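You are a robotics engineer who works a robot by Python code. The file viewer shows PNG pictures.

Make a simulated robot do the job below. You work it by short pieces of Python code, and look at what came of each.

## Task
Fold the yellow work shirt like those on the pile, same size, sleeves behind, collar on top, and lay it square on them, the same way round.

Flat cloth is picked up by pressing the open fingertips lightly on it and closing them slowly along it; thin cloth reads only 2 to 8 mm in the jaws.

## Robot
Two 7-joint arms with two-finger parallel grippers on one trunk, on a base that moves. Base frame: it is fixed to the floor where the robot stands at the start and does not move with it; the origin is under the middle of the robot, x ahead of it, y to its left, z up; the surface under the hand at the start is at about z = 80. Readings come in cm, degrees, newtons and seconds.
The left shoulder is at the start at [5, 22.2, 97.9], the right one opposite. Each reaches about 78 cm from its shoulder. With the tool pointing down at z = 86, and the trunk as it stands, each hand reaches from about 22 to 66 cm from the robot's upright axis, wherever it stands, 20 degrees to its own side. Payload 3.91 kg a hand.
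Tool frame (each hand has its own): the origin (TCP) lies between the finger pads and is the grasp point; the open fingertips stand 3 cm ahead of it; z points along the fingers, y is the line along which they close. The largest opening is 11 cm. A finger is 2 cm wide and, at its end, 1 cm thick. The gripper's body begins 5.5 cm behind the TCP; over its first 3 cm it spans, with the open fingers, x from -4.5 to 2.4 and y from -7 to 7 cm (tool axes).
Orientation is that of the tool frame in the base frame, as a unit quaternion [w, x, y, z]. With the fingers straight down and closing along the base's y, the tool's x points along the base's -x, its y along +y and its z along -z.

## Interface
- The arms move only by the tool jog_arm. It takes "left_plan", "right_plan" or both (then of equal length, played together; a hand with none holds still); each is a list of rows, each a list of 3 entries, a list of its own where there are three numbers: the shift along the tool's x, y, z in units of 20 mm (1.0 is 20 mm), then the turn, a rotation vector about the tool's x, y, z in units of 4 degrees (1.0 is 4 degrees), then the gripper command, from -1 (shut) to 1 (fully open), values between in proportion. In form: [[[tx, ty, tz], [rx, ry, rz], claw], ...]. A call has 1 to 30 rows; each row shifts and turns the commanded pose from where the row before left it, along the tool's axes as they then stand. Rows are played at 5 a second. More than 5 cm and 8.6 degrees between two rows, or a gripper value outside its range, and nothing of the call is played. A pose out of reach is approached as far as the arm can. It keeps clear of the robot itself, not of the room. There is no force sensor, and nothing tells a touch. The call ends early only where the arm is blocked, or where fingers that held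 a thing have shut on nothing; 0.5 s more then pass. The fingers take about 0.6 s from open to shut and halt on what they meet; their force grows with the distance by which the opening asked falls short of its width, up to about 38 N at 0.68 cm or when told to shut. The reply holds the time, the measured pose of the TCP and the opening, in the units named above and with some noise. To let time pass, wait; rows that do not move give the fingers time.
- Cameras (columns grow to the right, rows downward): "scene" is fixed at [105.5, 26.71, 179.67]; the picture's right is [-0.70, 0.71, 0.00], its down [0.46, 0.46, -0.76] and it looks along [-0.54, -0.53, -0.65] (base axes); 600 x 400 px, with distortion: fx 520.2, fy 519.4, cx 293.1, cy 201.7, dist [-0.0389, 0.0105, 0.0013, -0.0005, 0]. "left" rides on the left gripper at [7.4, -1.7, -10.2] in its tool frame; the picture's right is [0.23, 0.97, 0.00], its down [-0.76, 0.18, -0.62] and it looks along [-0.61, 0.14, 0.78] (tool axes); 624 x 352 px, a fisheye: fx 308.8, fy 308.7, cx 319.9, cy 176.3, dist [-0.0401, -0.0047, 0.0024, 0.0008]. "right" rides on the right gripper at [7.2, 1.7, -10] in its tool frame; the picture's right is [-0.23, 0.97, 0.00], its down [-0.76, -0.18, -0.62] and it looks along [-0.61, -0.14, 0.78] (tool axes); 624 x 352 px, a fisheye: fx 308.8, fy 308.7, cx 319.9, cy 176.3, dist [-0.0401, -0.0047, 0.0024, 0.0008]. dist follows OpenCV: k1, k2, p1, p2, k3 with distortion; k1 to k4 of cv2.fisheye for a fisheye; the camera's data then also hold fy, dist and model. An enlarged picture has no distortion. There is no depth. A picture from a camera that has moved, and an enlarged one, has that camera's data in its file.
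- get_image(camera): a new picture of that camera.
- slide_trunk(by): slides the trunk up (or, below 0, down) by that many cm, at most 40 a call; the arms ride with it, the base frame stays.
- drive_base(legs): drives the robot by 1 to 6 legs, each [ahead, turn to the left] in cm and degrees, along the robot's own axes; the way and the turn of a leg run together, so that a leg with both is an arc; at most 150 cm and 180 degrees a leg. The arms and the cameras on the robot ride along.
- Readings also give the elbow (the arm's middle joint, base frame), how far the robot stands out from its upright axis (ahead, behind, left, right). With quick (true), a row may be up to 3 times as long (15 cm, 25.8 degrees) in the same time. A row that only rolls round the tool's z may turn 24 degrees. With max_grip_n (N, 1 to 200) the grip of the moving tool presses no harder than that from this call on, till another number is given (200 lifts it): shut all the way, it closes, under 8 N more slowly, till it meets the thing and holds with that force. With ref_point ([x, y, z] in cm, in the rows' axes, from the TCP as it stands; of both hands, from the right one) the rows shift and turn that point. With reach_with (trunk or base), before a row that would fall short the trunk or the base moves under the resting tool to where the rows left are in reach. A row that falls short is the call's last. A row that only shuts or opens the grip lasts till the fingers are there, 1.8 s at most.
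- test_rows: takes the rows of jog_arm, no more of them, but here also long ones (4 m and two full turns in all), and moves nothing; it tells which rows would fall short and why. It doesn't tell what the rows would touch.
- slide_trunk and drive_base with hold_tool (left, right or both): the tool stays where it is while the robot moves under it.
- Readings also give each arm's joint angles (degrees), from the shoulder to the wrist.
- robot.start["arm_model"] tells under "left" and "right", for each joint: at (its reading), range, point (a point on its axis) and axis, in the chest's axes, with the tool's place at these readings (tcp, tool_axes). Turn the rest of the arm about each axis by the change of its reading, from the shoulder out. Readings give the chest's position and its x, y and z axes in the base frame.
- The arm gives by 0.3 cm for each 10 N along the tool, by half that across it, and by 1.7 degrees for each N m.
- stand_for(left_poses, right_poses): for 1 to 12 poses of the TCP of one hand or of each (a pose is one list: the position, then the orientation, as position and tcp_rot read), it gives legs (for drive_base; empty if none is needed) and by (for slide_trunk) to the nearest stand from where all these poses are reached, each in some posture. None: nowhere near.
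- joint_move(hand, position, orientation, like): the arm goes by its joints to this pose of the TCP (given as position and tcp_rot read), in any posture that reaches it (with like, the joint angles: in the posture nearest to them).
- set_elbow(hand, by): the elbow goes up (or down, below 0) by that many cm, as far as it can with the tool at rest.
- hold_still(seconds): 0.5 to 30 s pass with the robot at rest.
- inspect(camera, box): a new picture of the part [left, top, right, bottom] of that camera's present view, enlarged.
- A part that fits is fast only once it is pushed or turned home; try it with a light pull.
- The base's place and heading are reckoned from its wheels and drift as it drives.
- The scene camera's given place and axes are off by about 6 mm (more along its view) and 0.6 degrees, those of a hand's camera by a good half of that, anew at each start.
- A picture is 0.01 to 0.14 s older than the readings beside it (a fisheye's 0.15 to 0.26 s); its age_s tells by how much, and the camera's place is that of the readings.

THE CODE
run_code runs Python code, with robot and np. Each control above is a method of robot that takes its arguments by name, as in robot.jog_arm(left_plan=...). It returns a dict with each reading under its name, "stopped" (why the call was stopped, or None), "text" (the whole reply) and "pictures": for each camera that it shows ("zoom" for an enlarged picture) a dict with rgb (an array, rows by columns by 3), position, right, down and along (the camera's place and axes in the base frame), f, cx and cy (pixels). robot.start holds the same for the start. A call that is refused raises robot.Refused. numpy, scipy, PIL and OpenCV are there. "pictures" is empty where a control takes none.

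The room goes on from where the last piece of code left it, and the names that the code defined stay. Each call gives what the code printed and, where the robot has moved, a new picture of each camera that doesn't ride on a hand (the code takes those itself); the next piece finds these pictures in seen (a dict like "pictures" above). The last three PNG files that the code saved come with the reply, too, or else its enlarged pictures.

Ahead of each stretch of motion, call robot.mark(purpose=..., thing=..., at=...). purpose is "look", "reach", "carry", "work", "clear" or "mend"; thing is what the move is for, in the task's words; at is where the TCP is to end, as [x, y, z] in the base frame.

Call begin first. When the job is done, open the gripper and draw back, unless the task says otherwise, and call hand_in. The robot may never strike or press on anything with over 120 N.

Request:
begin()

```text
The code runs in /workdir/runs/start0.
t: 0.0
left_position: [40.28, -2.63, 112.89]
left_tcp_rot: [0.001, -0.001, 1.0, 0.0]
left_grip_width: 11.0
left_joint angles: [134.2, -2.8, -90.5, 49.0, -52.4, 115.2, -119.6]
left_elbow: [26.2, 18.8, 118.5]
right_position: [30.66, -35.05, 110.64]
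right_tcp_rot: [-0.001, 0.001, 1.0, 0.0]
right_grip_width: 11.0
right_joint angles: [-2.1, 126.3, 37.4, 94.2, -46.7, 114.7, -152.5]
right_elbow: [7.3, -45.5, 116.4]
trunk travel left (down, up): [-22.1, 26.2]
robot x, y, heading: [-0.18, -0.07, -0.0]
stands out: [45.0, 29.0, 29.0, 53.0]
chest position: [0.0, 0.0, 97.87]
chest axes: [[1.0, 0.0, 0.0], [0.0, 1.0, 0.0], [0.0, 0.0, 1.0]]
at 0 s; pictures: scene
```

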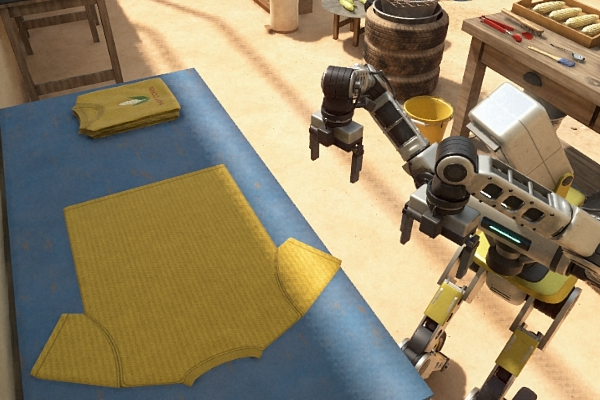

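```python
import numpy as np, cv2
from PIL import Image
print(robot.start.keys())
print(robot.start['arm_model'])
print({k:v for k,v in robot.start['pictures']['scene'].items() if k!='rgb'})
def save(p,name,scale=1):
    im=Image.fromarray(p['rgb'])
    if scale!=1: im=im.resize((int(im.width*scale),int(im.height*scale)),Image.LANCZOS)
    im.save(name)
r=robot.inspect(camera='scene',box=[55,60,205,160]); zp=r['pictures']['zoom']; save(zp,'pile.png'); print({k:v for k,v in zp.items() if k!='rgb'}, zp['rgb'].shape)
l=robot.get_image(camera='left')['pictures']['left']; save(l,'l.png',2)
rr=robot.get_image(camera='right')['pictures']['right']; save(rr,'r.png',2)
print({k:v for k,v in l.items() if k!='rgb'})
```

```text
dict_keys(['stopped', 'text', 't', 'left_position', 'left_tcp_rot', 'left_grip_width', 'left_joint angles', 'left_elbow', 'right_position', 'right_tcp_rot', 'right_grip_width', 'right_joint angles', 'right_elbow', 'trunk travel left (down, up)', 'robot x, y, heading', 'stands out', 'chest position', 'chest axes', 'pictures', 'arm_model'])
{'left': {'at': [134.22, -2.81, -90.53, 49.01, -52.41, 115.19, -119.61], 'range': [[-66.0, 170.0], [-23.0, 147.0], [-147.0, 147.0], [2.0, 144.0], [-164.0, 164.0], [-115.0, 115.0], [-172.0, 172.0]], 'point': [[5.0, 15.78, 0.0], [5.0, 22.22, 0.0], [11.39, 21.79, 6.22], [26.25, 18.77, 20.65], [31.49, 12.76, 25.68], [40.26, -2.63, 34.02], [40.27, -2.63, 28.52]], 'axis': [[0.0, -1.0, 0.0], [-0.6974, 0.0, 0.7167], [-0.7158, 0.049, -0.6965], [0.6977, 0.0093, -0.7163], [-0.4479, 0.786, -0.4261], [0.8686, 0.4955, 0.0008], [-0.0009, 0.0001, 1.0]], 'slides': [False, False, False, False, False, False, False], 'tcp': [40.28, -2.63, 15.02], 'tool_axes': [[-1.0, -0.0015, -0.0009], [-0.0015, 1.0, -0.0001], [0.0009, -0.0001, -1.0]]}, 'right':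 {'at': [-2.08, 126.28, 37.44, 94.16, -46.73, 114.7, -152.55], 'range': [[-66.0, 170.0], [-23.0, 147.0], [-147.0, 147.0], [2.0, 144.0], [-164.0, 164.0], [-115.0, 115.0], [-172.0, 172.0]], 'point': [[5.0, -15.78, 0.0], [5.0, -22.22, 0.0], [5.19, -29.42, 5.28], [7.26, -45.5, 18.52], [14.87, -43.21, 23.61], [30.68, -35.03, 31.77], [30.68, -35.04, 26.27]], 'axis': [[0.0, -1.0, 0.0], [-0.9993, 0.0, 0.0363], [0.0215, -0.8062, 0.5913], [-0.5843, 0.4698, 0.6617], [0.8075, 0.4173, 0.4168], [-0.459, 0.8884, -0.0002], [-0.0009, -0.0007, -1.0]], 'slides': [False, False, False, False, False, False, False], 'tcp': [30.66, -35.05, 12.77], 'tool_axes': [[-1.0, 0.0022, 0.0009], [0.0022, 1.0, -0.0007], [-0.0009, -0.0007, -1.0]]}}
{'position': array([105.5 ,  26.71, 179.67]), 'right': array([-0.7048,  0.7094,  0.    ]), 'down': array([ 0.463 ,  0.46  , -0.7576]), 'along': array([-0.5375, -0.534 , -0.6527]), 'f': 520.2, 'cx': 293.1, 'cy': 201.7, 'fy': 519.4, 'dist': array([-0.0389,  0.0105,  0.0013, -0.0005,  0.    ]), 'model': 'radial', 'age_s': 0.036}
{'position': array([105.5 ,  26.71, 179.67]), 'right': array([-0.7048,  0.7094,  0.    ]), 'down': array([ 0.463 ,  0.46  , -0.7576]), 'along': array([-0.5375, -0.534 , -0.6527]), 'f': 2022.6, 'cx': 939.1, 'cy': 558.2, 'age_s': 0.036} (396, 600, 3)
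{'position': array([ 32.92,  -4.46, 122.92]), 'right': array([-2.289e-01,  9.734e-01, -3.000e-04]), 'down': array([0.7611, 0.1791, 0.6235]), 'along': array([ 0.607 ,  0.1425, -0.7818]), 'f': 308.8, 'cx': 319.9, 'cy': 176.3, 'fy': 308.7, 'dist': array([-0.0401, -0.0047,  0.0024,  0.0008]), 'model': 'fisheye', 'age_s': 0.207}
at 0 s; pictures: pile.png, l.png, r.png
```

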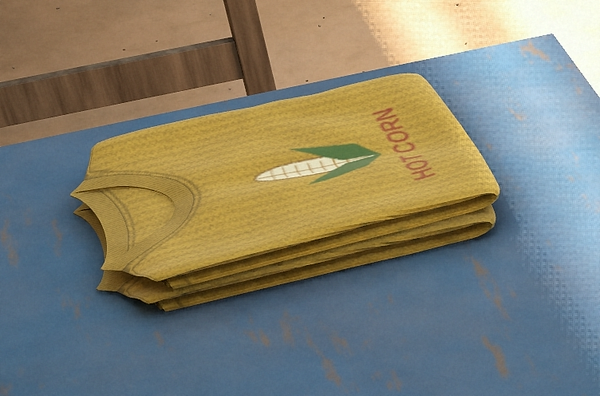

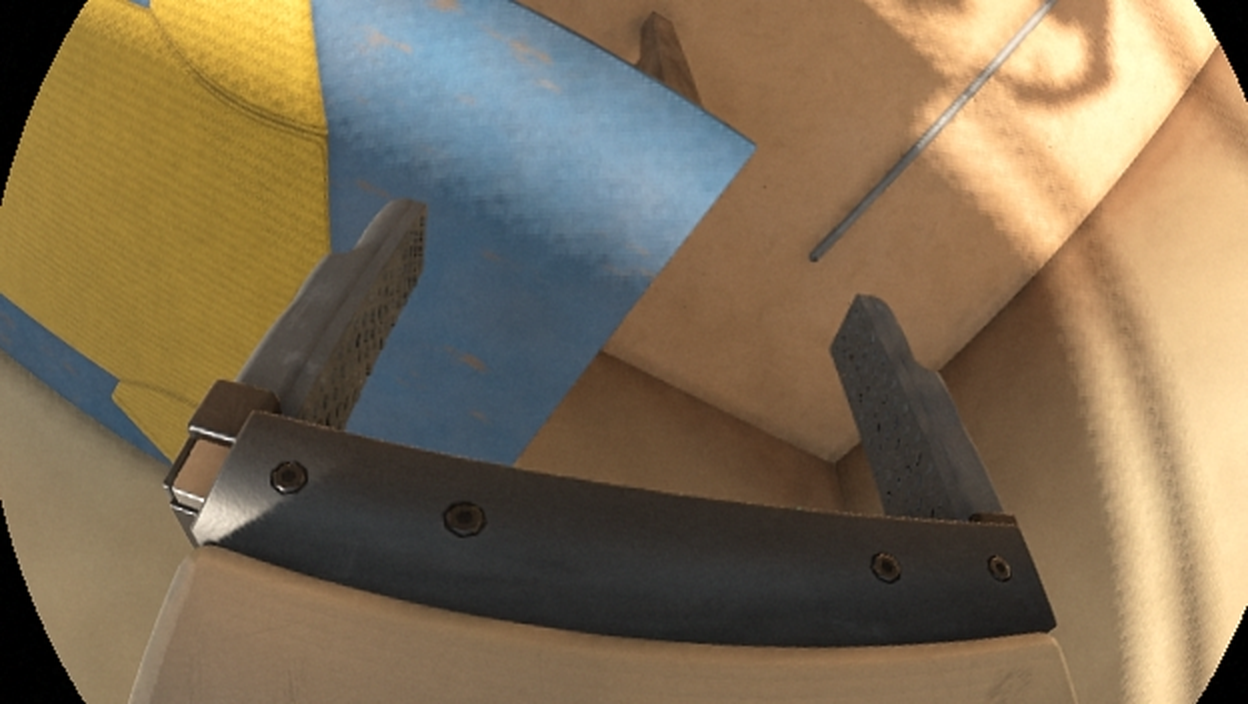

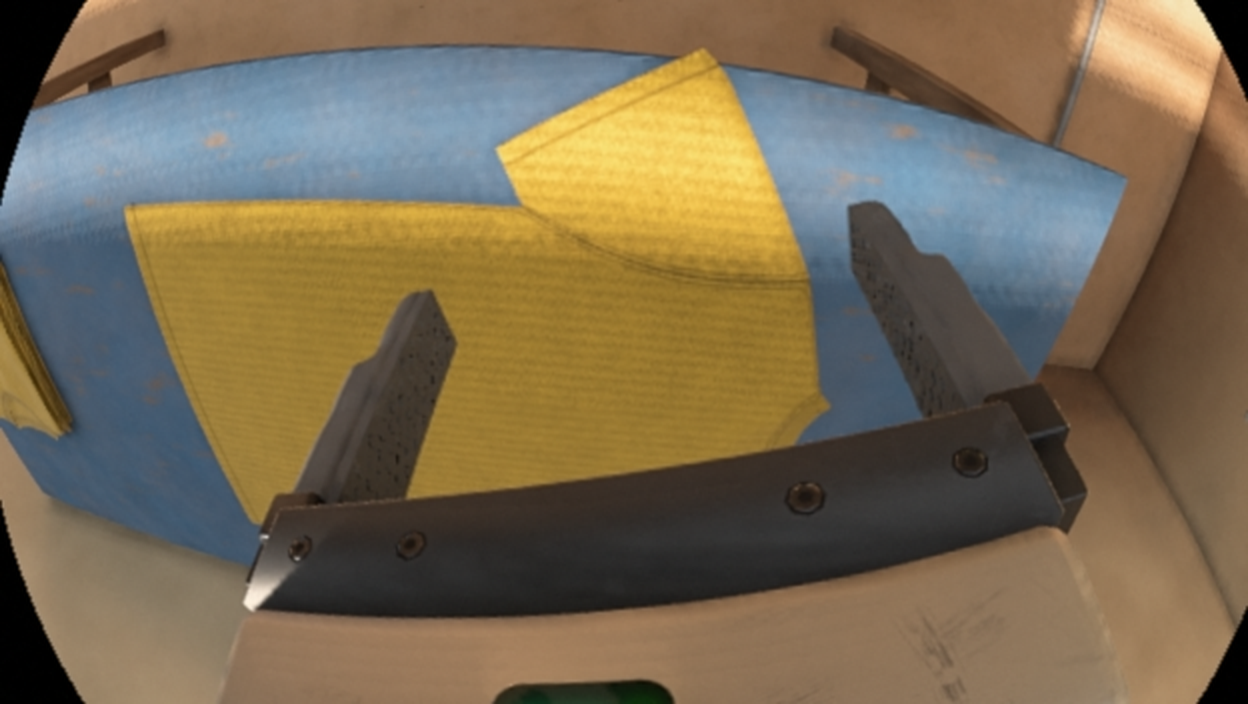

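```python
from scipy.spatial.transform import Rotation as R
def ray(p,uv):
    uv=np.asarray(uv,float).reshape(-1,1,2)
    K=np.array([[p['f'],0,p['cx']],[0,p.get('fy',p['f']),p['cy']],[0,0,1]])
    m=p.get('model')
    if m=='fisheye': n=cv2.fisheye.undistortPoints(uv,K,np.array(p['dist'],float))
    elif m=='radial': n=cv2.undistortPoints(uv,K,np.array(p['dist'],float))
    else: n=cv2.undistortPoints(uv,K,None)
    n=n.reshape(-1,2)
    d=n[:,:1]*p['right']+n[:,1:]*p['down']+p['along']
    return d/np.linalg.norm(d,axis=1,keepdims=True)
def onz(p,uv,z=80):
    d=ray(p,uv); o=np.array(p['position'],float)
    return o+d*((z-o[2])/d[:,2:3])
def proj(p,P):
    P=np.asarray(P,float).reshape(-1,3)-p['position']
    c=np.stack([P@p['right'],P@p['down'],P@p['along']],1)
    m=p.get('model'); fy=p.get('fy',p['f'])
    if m=='fisheye':
        r=np.hypot(c[:,0],c[:,1]); th=np.arctan2(r,c[:,2]); k=p['dist']
        td=th*(1+k[0]*th**2+k[1]*th**4+k[2]*th**6+k[3]*th**8)
        x=c[:,0]/np.maximum(r,1e-9)*td; y=c[:,1]/np.maximum(r,1e-9)*td
    else:
        x=c[:,0]/c[:,2]; y=c[:,1]/c[:,2]
        if m=='radial':
            k1,k2,p1,p2,k3=p['dist']; r2=x*x+y*y; f=1+k1*r2+k2*r2**2+k3*r2**3
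            x,y=x*f+2*p1*x*y+p2*(r2+2*x*x), y*f+p1*(r2+2*y*y)+2*p2*x*y
    return np.stack([x*p['f']+p['cx'],y*fy+p['cy']],1)
def ortho(p,xr=(-20,130),yr=(-130,30),z=80,s=6,grid=10,name=None):
    # image: up=+x, left=+y
    H=int((xr[1]-xr[0])*s); W=int((yr[1]-yr[0])*s)
    X=xr[1]-np.arange(H)/s; Y=yr[1]-np.arange(W)/s
    XX,YY=np.meshgrid(X,Y,indexing='ij')
    uv=proj(p,np.stack([XX.ravel(),YY.ravel(),np.full(XX.size,z)],1)).reshape(H,W,2).astype(np.float32)
    im=cv2.remap(np.ascontiguousarray(p['rgb']),uv[...,0],uv[...,1],cv2.INTER_CUBIC)
    if grid:
        ov=im.copy()
        for x in np.arange(np.ceil(xr[0]/grid)*grid,xr[1],grid):
            r_=int(round((xr[1]-x)*s)); cv2.line(ov,(0,r_),(W,r_),(255,255,255),1)
        for y in np.arange(np.ceil(yr[0]/grid)*grid,yr[1],grid):
            c=int(round((yr[1]-y)*s)); cv2.line(ov,(c,0),(c,H),(255,255,255),1)
        im=cv2.addWeighted(ov,0.3,im,0.7,0)
        for x in np.arange(np.ceil(xr[0]/grid)*grid,xr[1],grid):
            r_=int(round((xr[1]-x)*s)); cv2.putText(im,f'{x:.0f}',(2,r_-2),0,0.45,(255,0,0),1)
        for y in np.arange(np.ceil(yr[0]/grid)*grid,yr[1],grid):
            c=int(round((yr[1]-y)*s)); cv2.putText(im,f'{y:.0f}',(c+2,12),0,0.45,(255,0,0),1)
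    if name: Image.fromarray(im).save(name)
    return im
S0=robot.get_image(camera='scene')['pictures']['scene']
ortho(S0,name='o.png'); ortho(rr,name='o2.png'); ortho(l,name='o3.png')
```

```text
at 0 s; pictures: o.png, o2.png, o3.png
```

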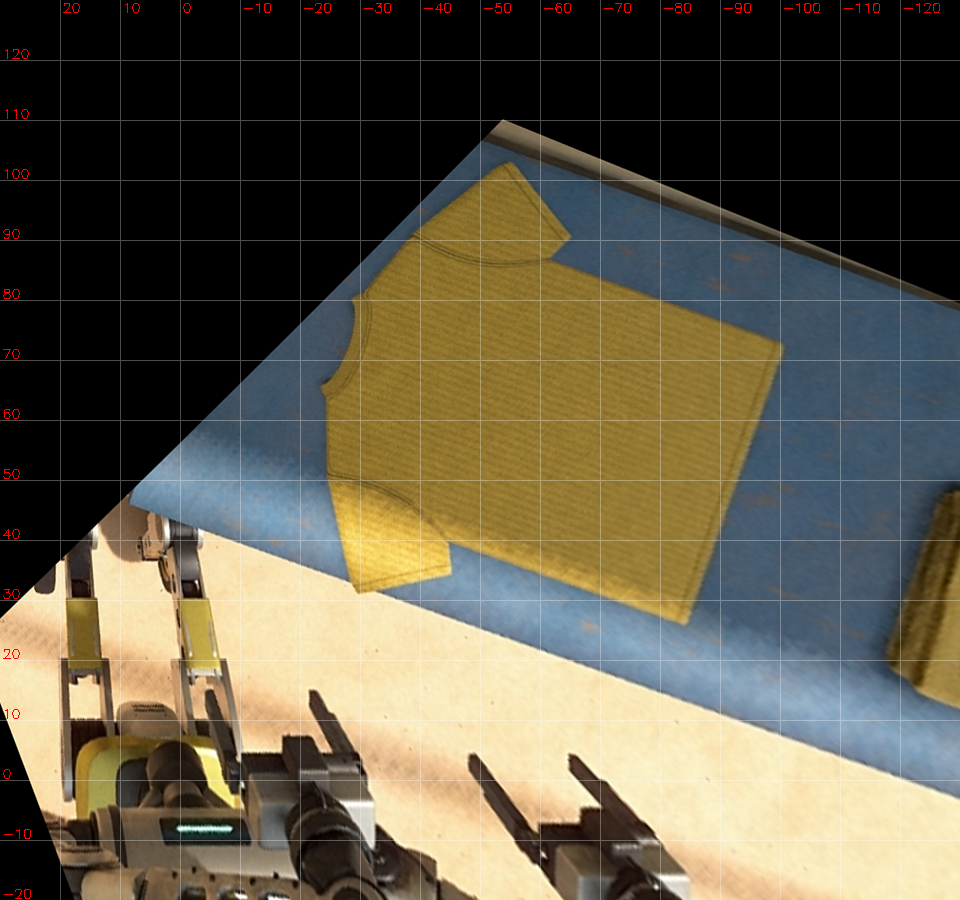

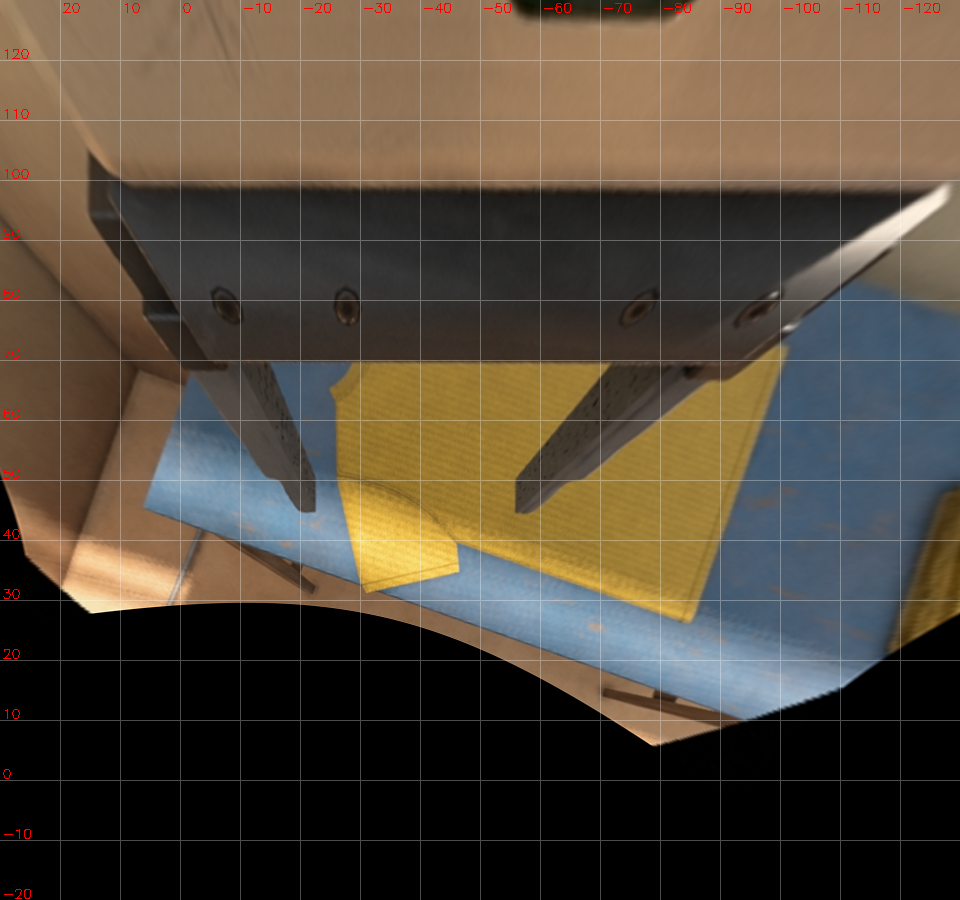

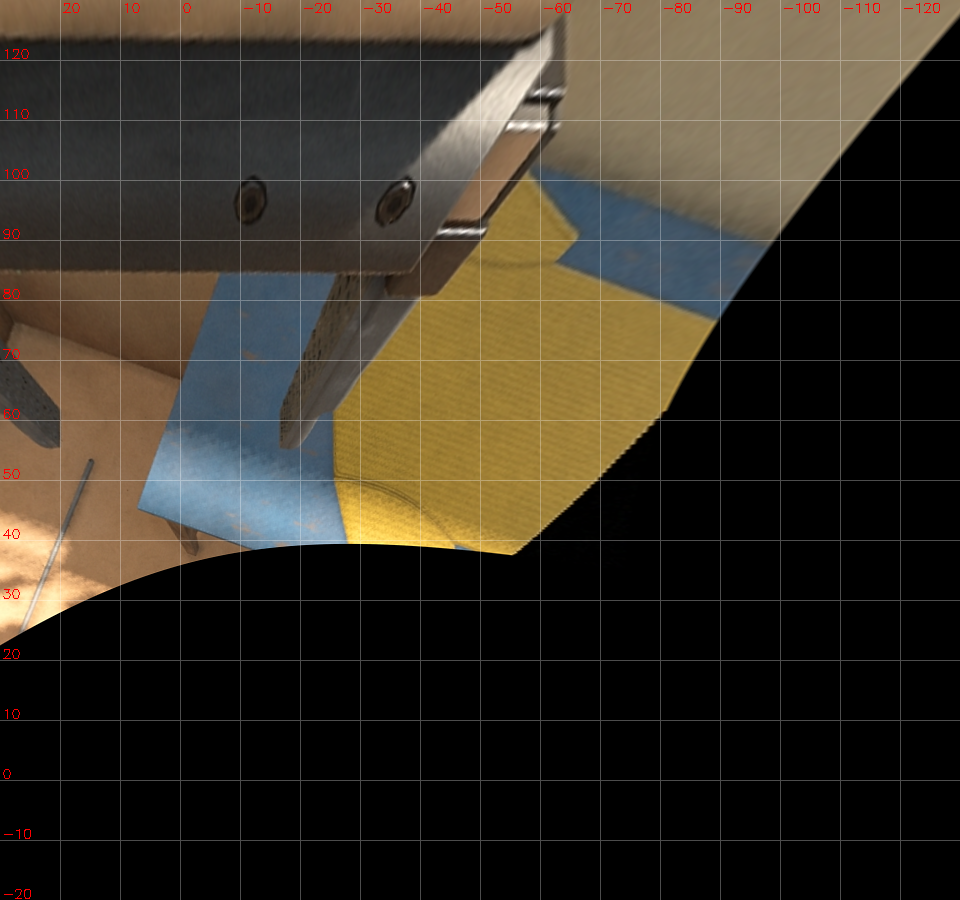

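```python
def zoom(cam,box,name=None,scale=1):
    p=robot.inspect(camera=cam,box=box)['pictures']['zoom']
    if name: save(p,name,scale)
    return p
zp1=zoom('scene',[60,75,150,145],'z1.png',2)
zp2=zoom('scene',[110,65,200,135],'z2.png',2)
ortho(zp,xr=(0,70),yr=(-170,-100),z=83,s=14,grid=5,name='o.png')
print(zp1['rgb'].shape)
```

```text
(396, 600, 3)
at 0 s; pictures: z1.png, z2.png, o.png
```

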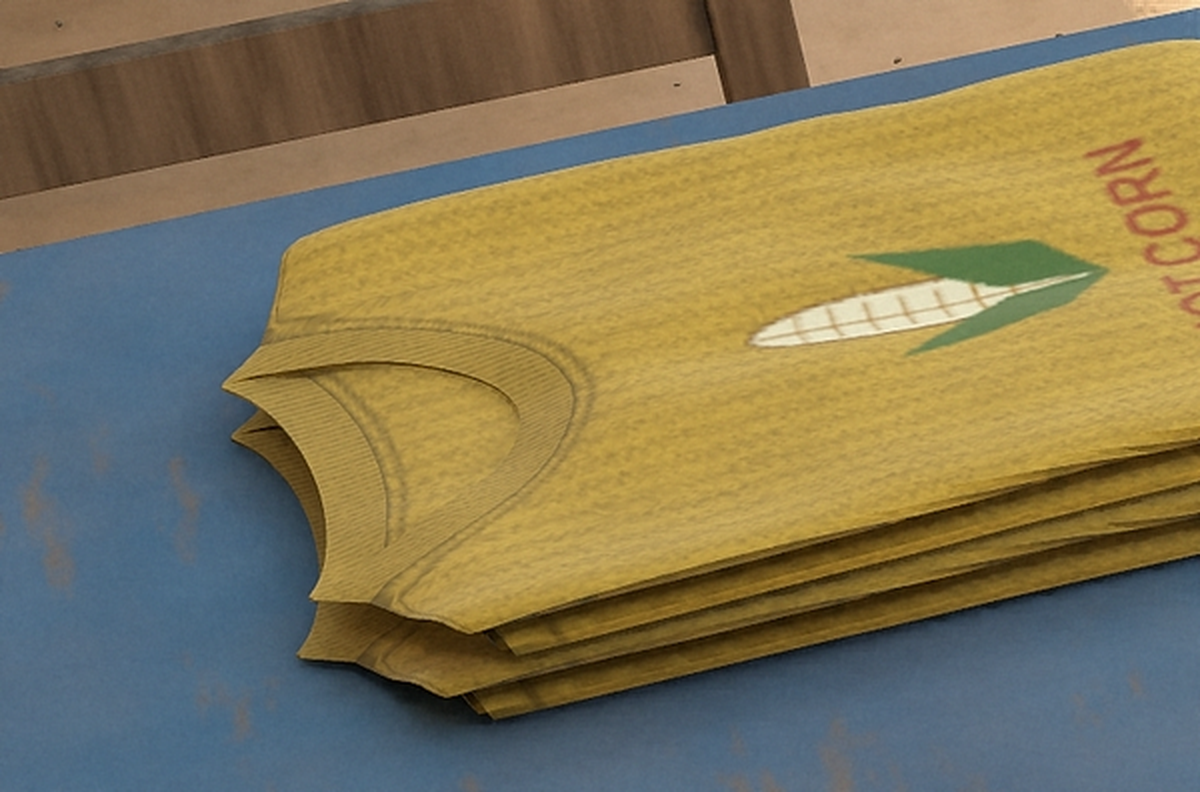

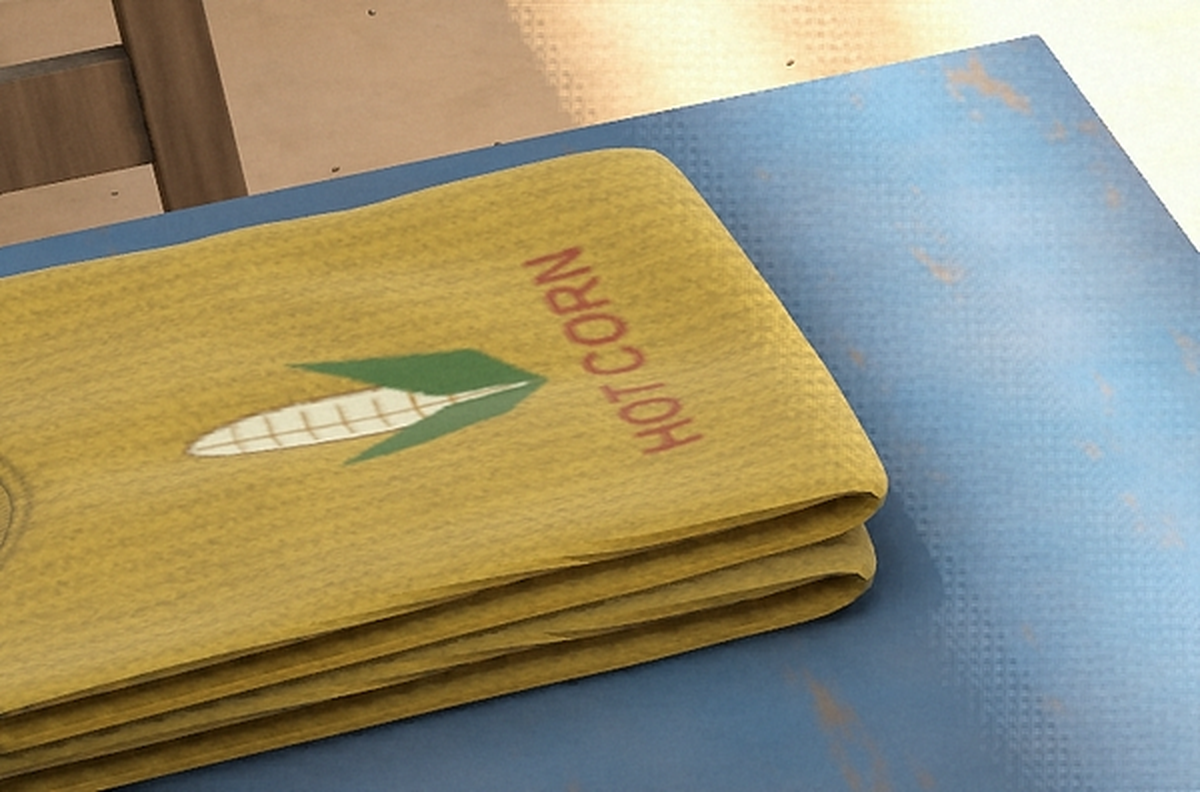

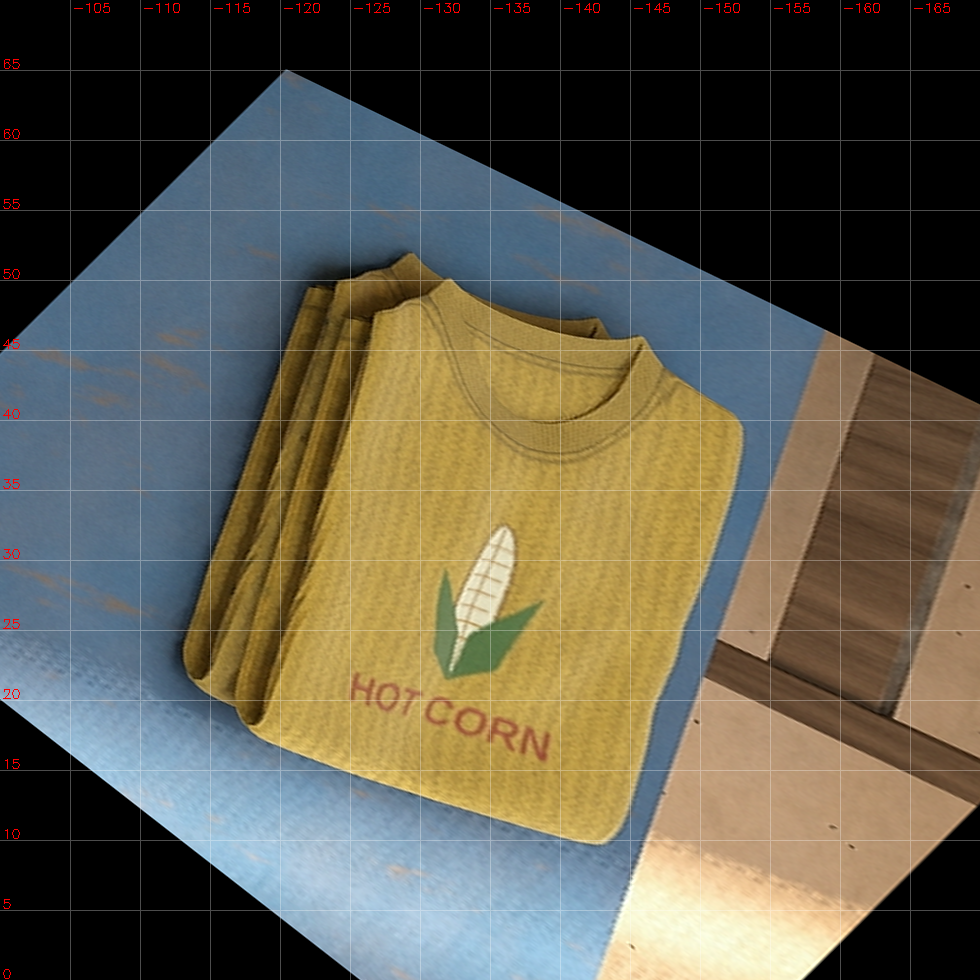

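```python
zr=zoom('scene',[370,190,600,400])
im=zr['rgb'].copy()
for z in range(0,110,10):
    u,v=proj(zr,[0,0,z])[0]; cv2.circle(im,(int(u),int(v)),2,(255,0,0),-1); cv2.putText(im,str(z),(int(u)+3,int(v)),0,0.4,(255,0,0),1)
for z in (80,):
  for x in (10,15,20,25):
    pts=proj(zr,[[x,-20,z],[x,20,z]]).astype(int); cv2.line(im,tuple(pts[0]),tuple(pts[1]),(0,0,255),1)
Image.fromarray(im).resize((im.shape[1]*2,im.shape[0]*2),Image.LANCZOS).save('z1.png')
zs=zoom('scene',[20,150,350,400],'z2.png',2)
zq=zoom('right',[0,0,312,176],'z3.png',2)
```

```text
at 0 s; pictures: z1.png, z2.png, z3.png
```

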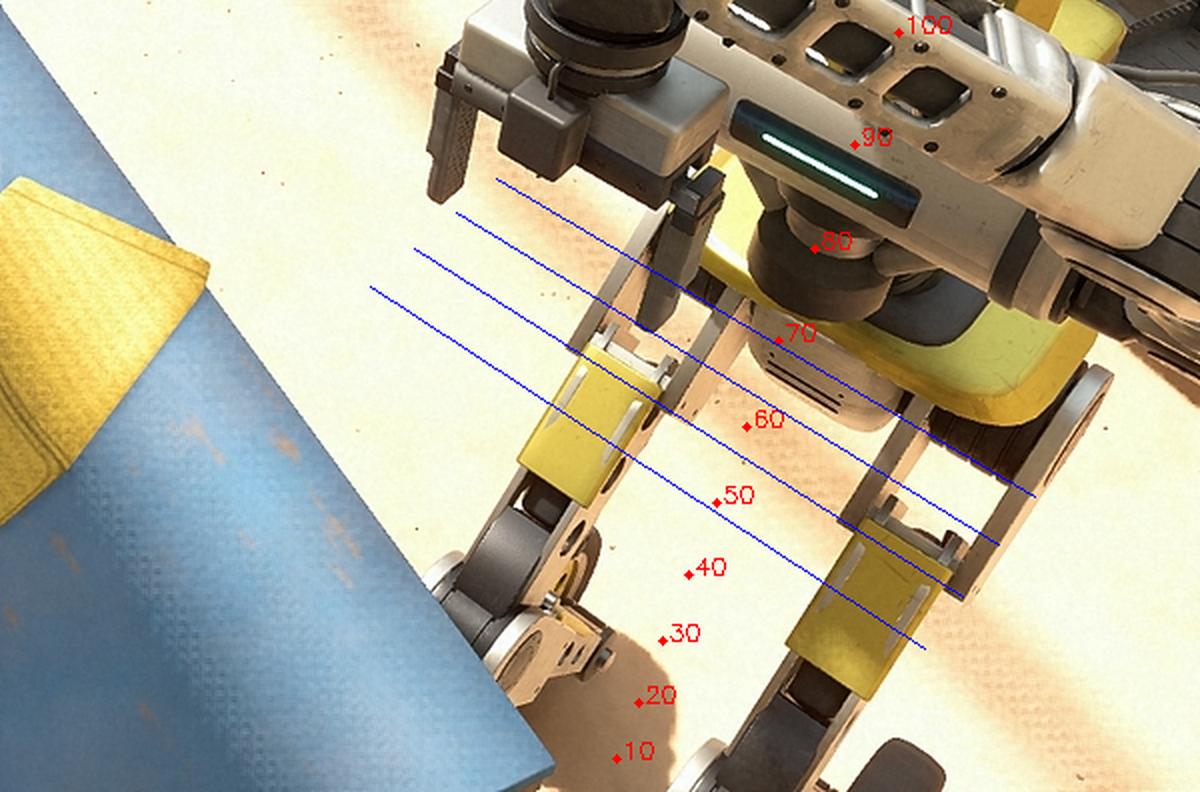

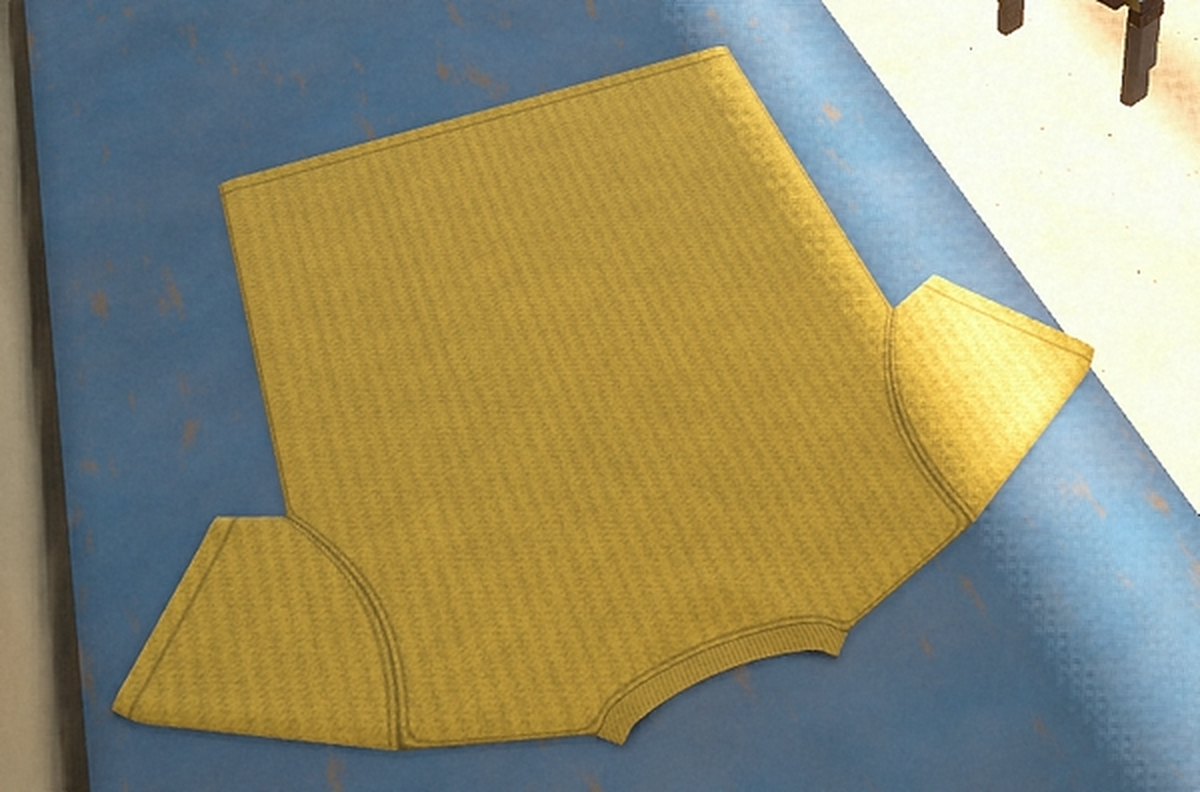

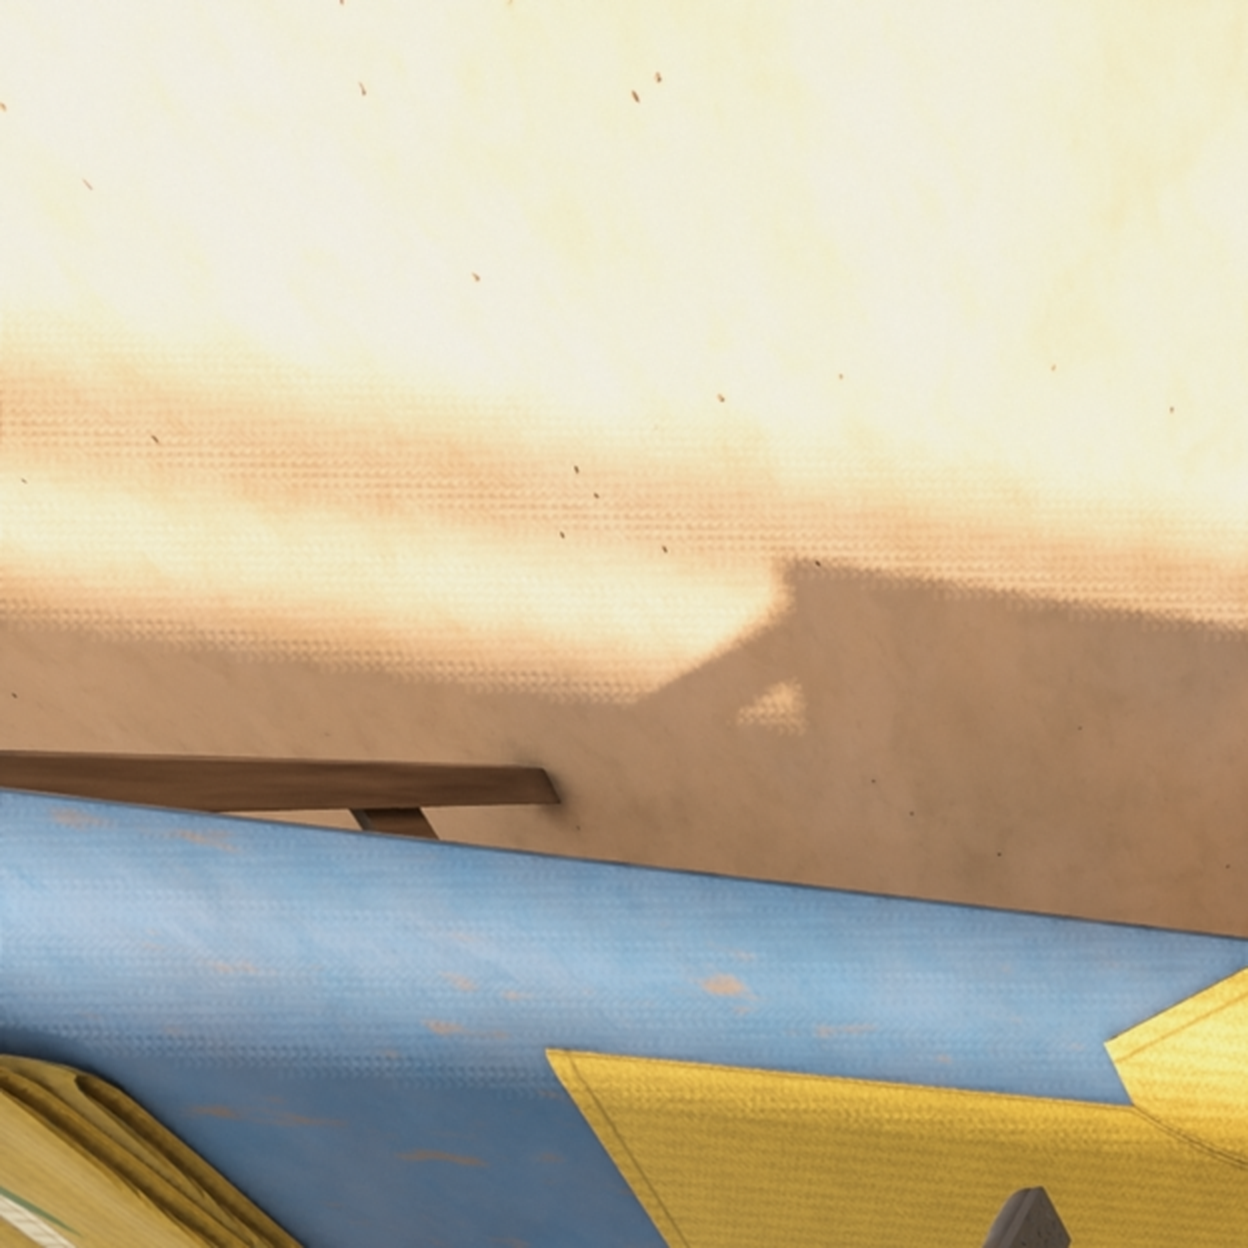

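```python
np.set_printoptions(precision=2,suppress=True,linewidth=160)
# table edge from scene
e=onz(S0,[[194.5,68],[432,395]]); print(e)
d=e[1]-e[0]; th=np.arctan2(d[1],d[0])-np.pi/2; print(np.degrees(th))
e2=onz(rr,[[1126/2,180/2],[500/2,44/2],[34/2,107/2]]); print(e2); d=e2[0]-e2[2]; print(np.degrees(np.arctan2(d[1],d[0]))-90)
TH=th
A=np.array([np.cos(TH),np.sin(TH),0]);B=np.array([-np.sin(TH),np.cos(TH),0]);Z=np.array([0,0,1.])
def T(P): P=np.asarray(P,float); return np.stack([P@A,P@B,P[...,2]],-1)
def W(p): p=np.asarray(p,float); return p[...,0:1]*A+p[...,1:2]*B+p[...,2:3]*Z
print('edge',T(e),T(e2))
pts={'hemN':(724,46),'hemF':(220,185),'armN':(892,309),'armF':(287,516),'cuffN_lo':(935,275),'cuffN_hi':(1094,351),'cuffF_lo':(217,518),'cuffF_hi':(112,711),'shN':(973,521),'shF':(400,749),'colN':(838,656),'colF':(624,745),'neckN':(853,624),'neckF':(596,735)}
for k,v in pts.items(): print(k,T(onz(zs,[np.array(v)/2-0.25],80.4))[0])
print('right cam'); 
for k,v in {'hemN':(125,207),'armN':(522,206),'cuffN_lo':(497,149),'cuffN_hi':(704,48),'shN':(809,279),'colN':(830,406)}.items(): print(k,T(onz(rr,[np.array(v)/2-0.25],80.4))[0])
print('feet',T(onz(rr,[[836/2,38/2],[162/2,38/2]],0)),T(onz(l,[[655/2,15/2]],0)))
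print('rod',T(onz(l,[[814/2,259/2],[1050/2,0]],0)))
print('wall',T(onz(l,[[836/2,462/2],[1215/2,50/2],[600/2,352/2]],0)))
print('far edge',T(onz(S0,[[0,110],[22,398]])))
```

```text
[[  -8.66 -145.26   80.  ]
 [  46.57    8.52   80.  ]]
-19.755393215832676
[[ 45.68   6.11  80.  ]
 [ 27.66 -43.78  80.  ]
 [ 10.21 -92.98  80.  ]]
-19.69720009464379
edge [[  40.95 -139.63   80.  ]
 [  40.95   23.76   80.  ]] [[ 40.93  21.19  80.  ]
 [ 40.83 -31.85  80.  ]
 [ 41.04 -84.06  80.  ]]
hemN [ 53.05 -69.59  80.4 ]
hemF [102.27 -69.24  80.4 ]
armN [ 52.77 -28.11  80.4 ]
armF [102.42 -27.91  80.4 ]
cuffN_lo [ 47.73 -30.25  80.4 ]
cuffN_hi [ 39.66 -16.55  80.4 ]
cuffF_lo [107.17 -29.97  80.4 ]
cuffF_hi [115.52 -16.35  80.4 ]
shN [56.27 -5.47 80.4 ]
shF [98.56 -5.23 80.4 ]
colN [69.76  0.76 80.4 ]
colF [85.12  0.85 80.4 ]
neckN [67.82 -1.15 80.4 ]
neckF [86.59 -0.65 80.4 ]
right cam
hemN [ 53.18 -70.34  80.4 ]
armN [ 52.69 -29.85  80.4 ]
cuffN_lo [ 48.35 -31.76  80.4 ]
cuffN_hi [ 39.82 -18.61  80.4 ]
shN [56.31 -7.55 80.4 ]
colN [69.43 -1.58 80.4 ]
feet [[  45.49   16.78    0.  ]
 [  46.52 -136.63    0.  ]] [[43.26 17.38  0.  ]]
rod [[ 68.79  79.3    0.  ]
 [-19.6   82.23   0.  ]]
wall [[118.06 136.07   0.  ]
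 [-62.5  135.71   0.  ]
 [120.1   51.66  -0.  ]]
far edge [[ 117.16 -138.74   80.  ]
 [ 117.6   -11.7    80.  ]]
at 0 s; pictures: none, as the robot has not moved
```

```python
from scipy.optimize import least_squares
def sym(p,uvL,uvR):
    f=lambda q:np.r_[proj(p,[q[0],q[1],q[2]])[0]-np.array(uvL)/2,proj(p,[q[0],-q[1],q[2]])[0]-np.array(uvR)/2]
    s=least_squares(f,[10,10,70]); return s.x,s.cost
for n,a_,b_ in [('cover top in',(868,517),(665,387)),('cover top out',(952,568),(590,343)),('cover bot in',(787,645),(589,507)),('cover bot out',(868,699),(517,458)),('bar',(878,194),(765,138)),('side plate low',(965,598),(568,347))]:
    print(n,sym(zr,a_,b_))
for z in (72,76,80): print(z,onz(zr,np.array([[705,250],[860,345],[1010,425],[1090,345],[1110,370]])/2,z))
zq=zoom('right',[0,110,70,230],'z3.png',1)
zh=zoom('scene',[285,85,385,195],'z1.png',2)
zh2=zoom('scene',[385,175,495,290],'z2.png',2)
```

```text
cover top in (array([-7.6 ,  9.27, 49.96]), np.float64(0.3205444345662804))
cover top out (array([-6.84, 16.27, 50.77]), np.float64(0.20239545792737101))
cover bot in (array([ 1.3 ,  9.31, 41.6 ]), np.float64(0.4225535058482239))
cover bot out (array([ 2.1 , 16.29, 42.72]), np.float64(0.1711125401152779))
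bar (array([ 6.01,  3.88, 92.32]), np.float64(0.8053231099919546))
side plate low (array([-6.74, 18.04, 48.77]), np.float64(0.010056425219816431))
72 [[ -2.39  -8.01  72.  ]
 [ -1.89   4.81  72.  ]
 [ -2.46  15.65  72.  ]
 [-13.64  16.64  72.  ]
 [-12.32  18.61  72.  ]]
76 [[ 1.62 -6.72 76.  ]
 [ 2.1   5.63 76.  ]
 [ 1.55 16.06 76.  ]
 [-9.22 17.02 76.  ]
 [-7.94 18.91 76.  ]]
80 [[ 5.63 -5.43 80.  ]
 [ 6.09  6.44 80.  ]
 [ 5.56 16.47 80.  ]
 [-4.79 17.39 80.  ]
 [-3.57 19.21 80.  ]]
at 0 s; pictures: z3.png, z1.png, z2.png
```

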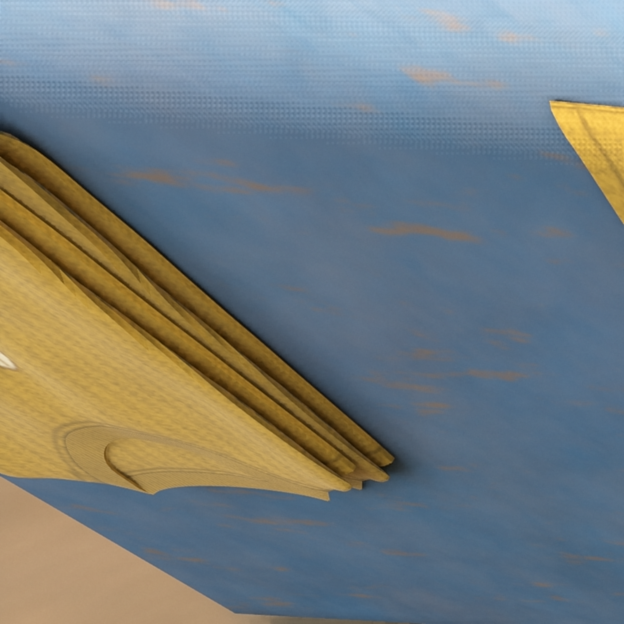

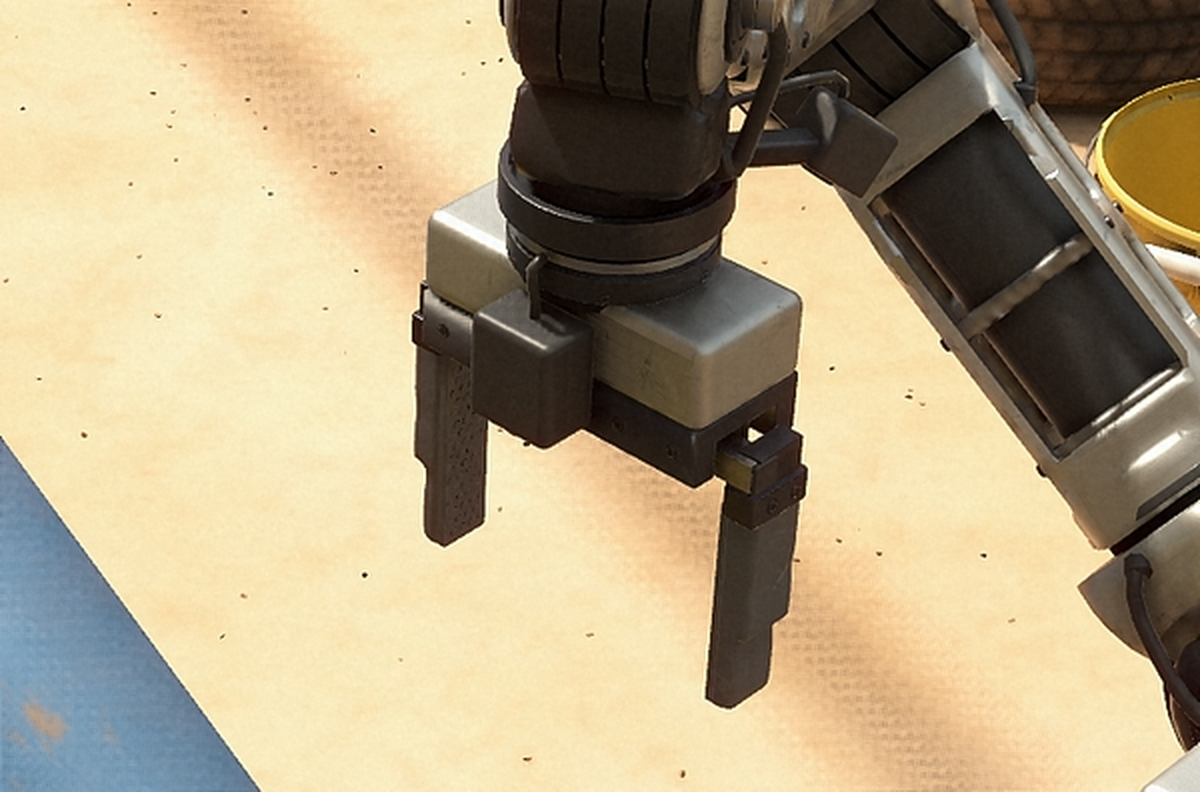

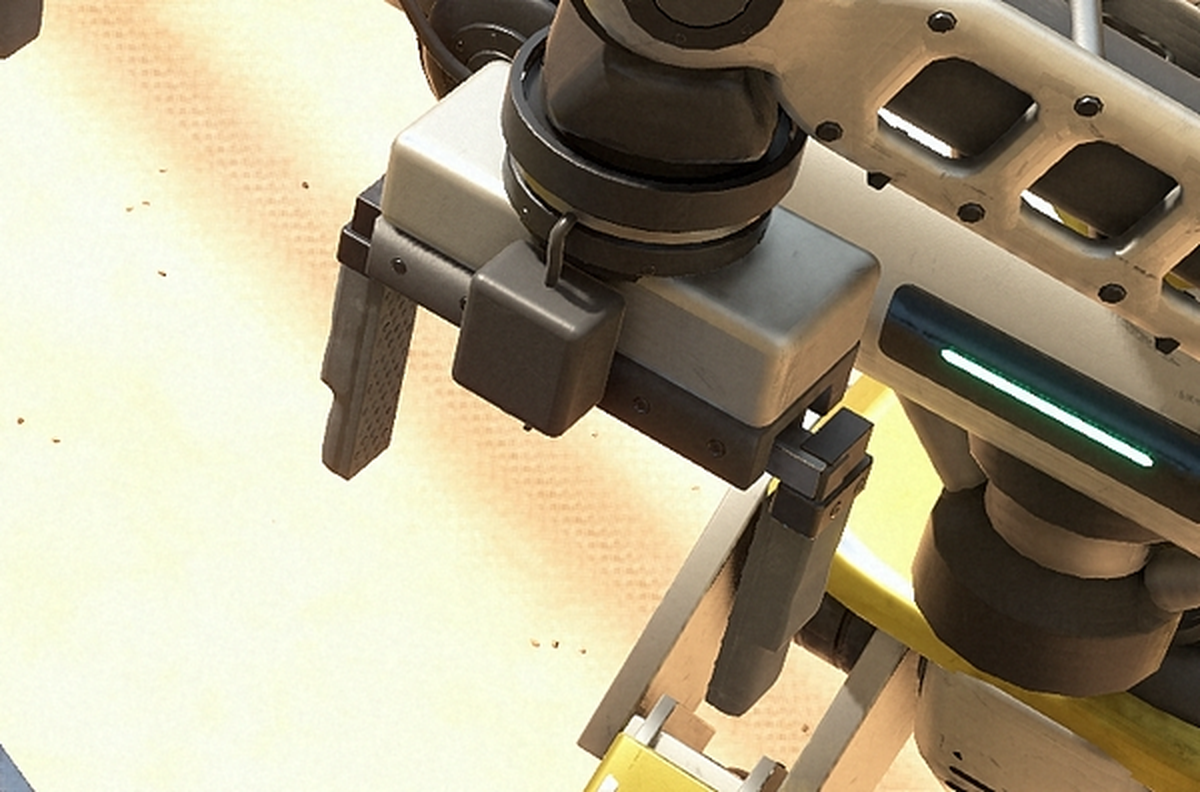

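```python
za=zoom('right',[230,10,440,130],'z1.png',1.5)
zb=zoom('left',[150,60,480,200],'z2.png',1.5)
zc=zoom('left',[40,150,120,230],'z3.png',1.5)
print(za['rgb'].shape,zb['rgb'].shape,zc['rgb'].shape)
for p,uv,P in [(zh,(454.5,530.5),(30.66,-41.05,107.64)),(zh,(737,689.5),(30.66,-29.05,107.64)),(zh2,(355.5,453.5),(40.28,-8.63,109.89)),(zh2,(743.5,690),(40.28,3.37,109.89))]:
    print(onz(p,[np.array(uv)/2-.25],P[2])[0]-P)
```

```text
(624, 624, 3) (624, 624, 3) (624, 624, 3)
[0.89 1.47 0.  ]
[0.84 1.44 0.  ]
[0.96 1.27 0.  ]
[0.98 1.46 0.  ]
at 0 s; pictures: z1.png, z2.png, z3.png
```

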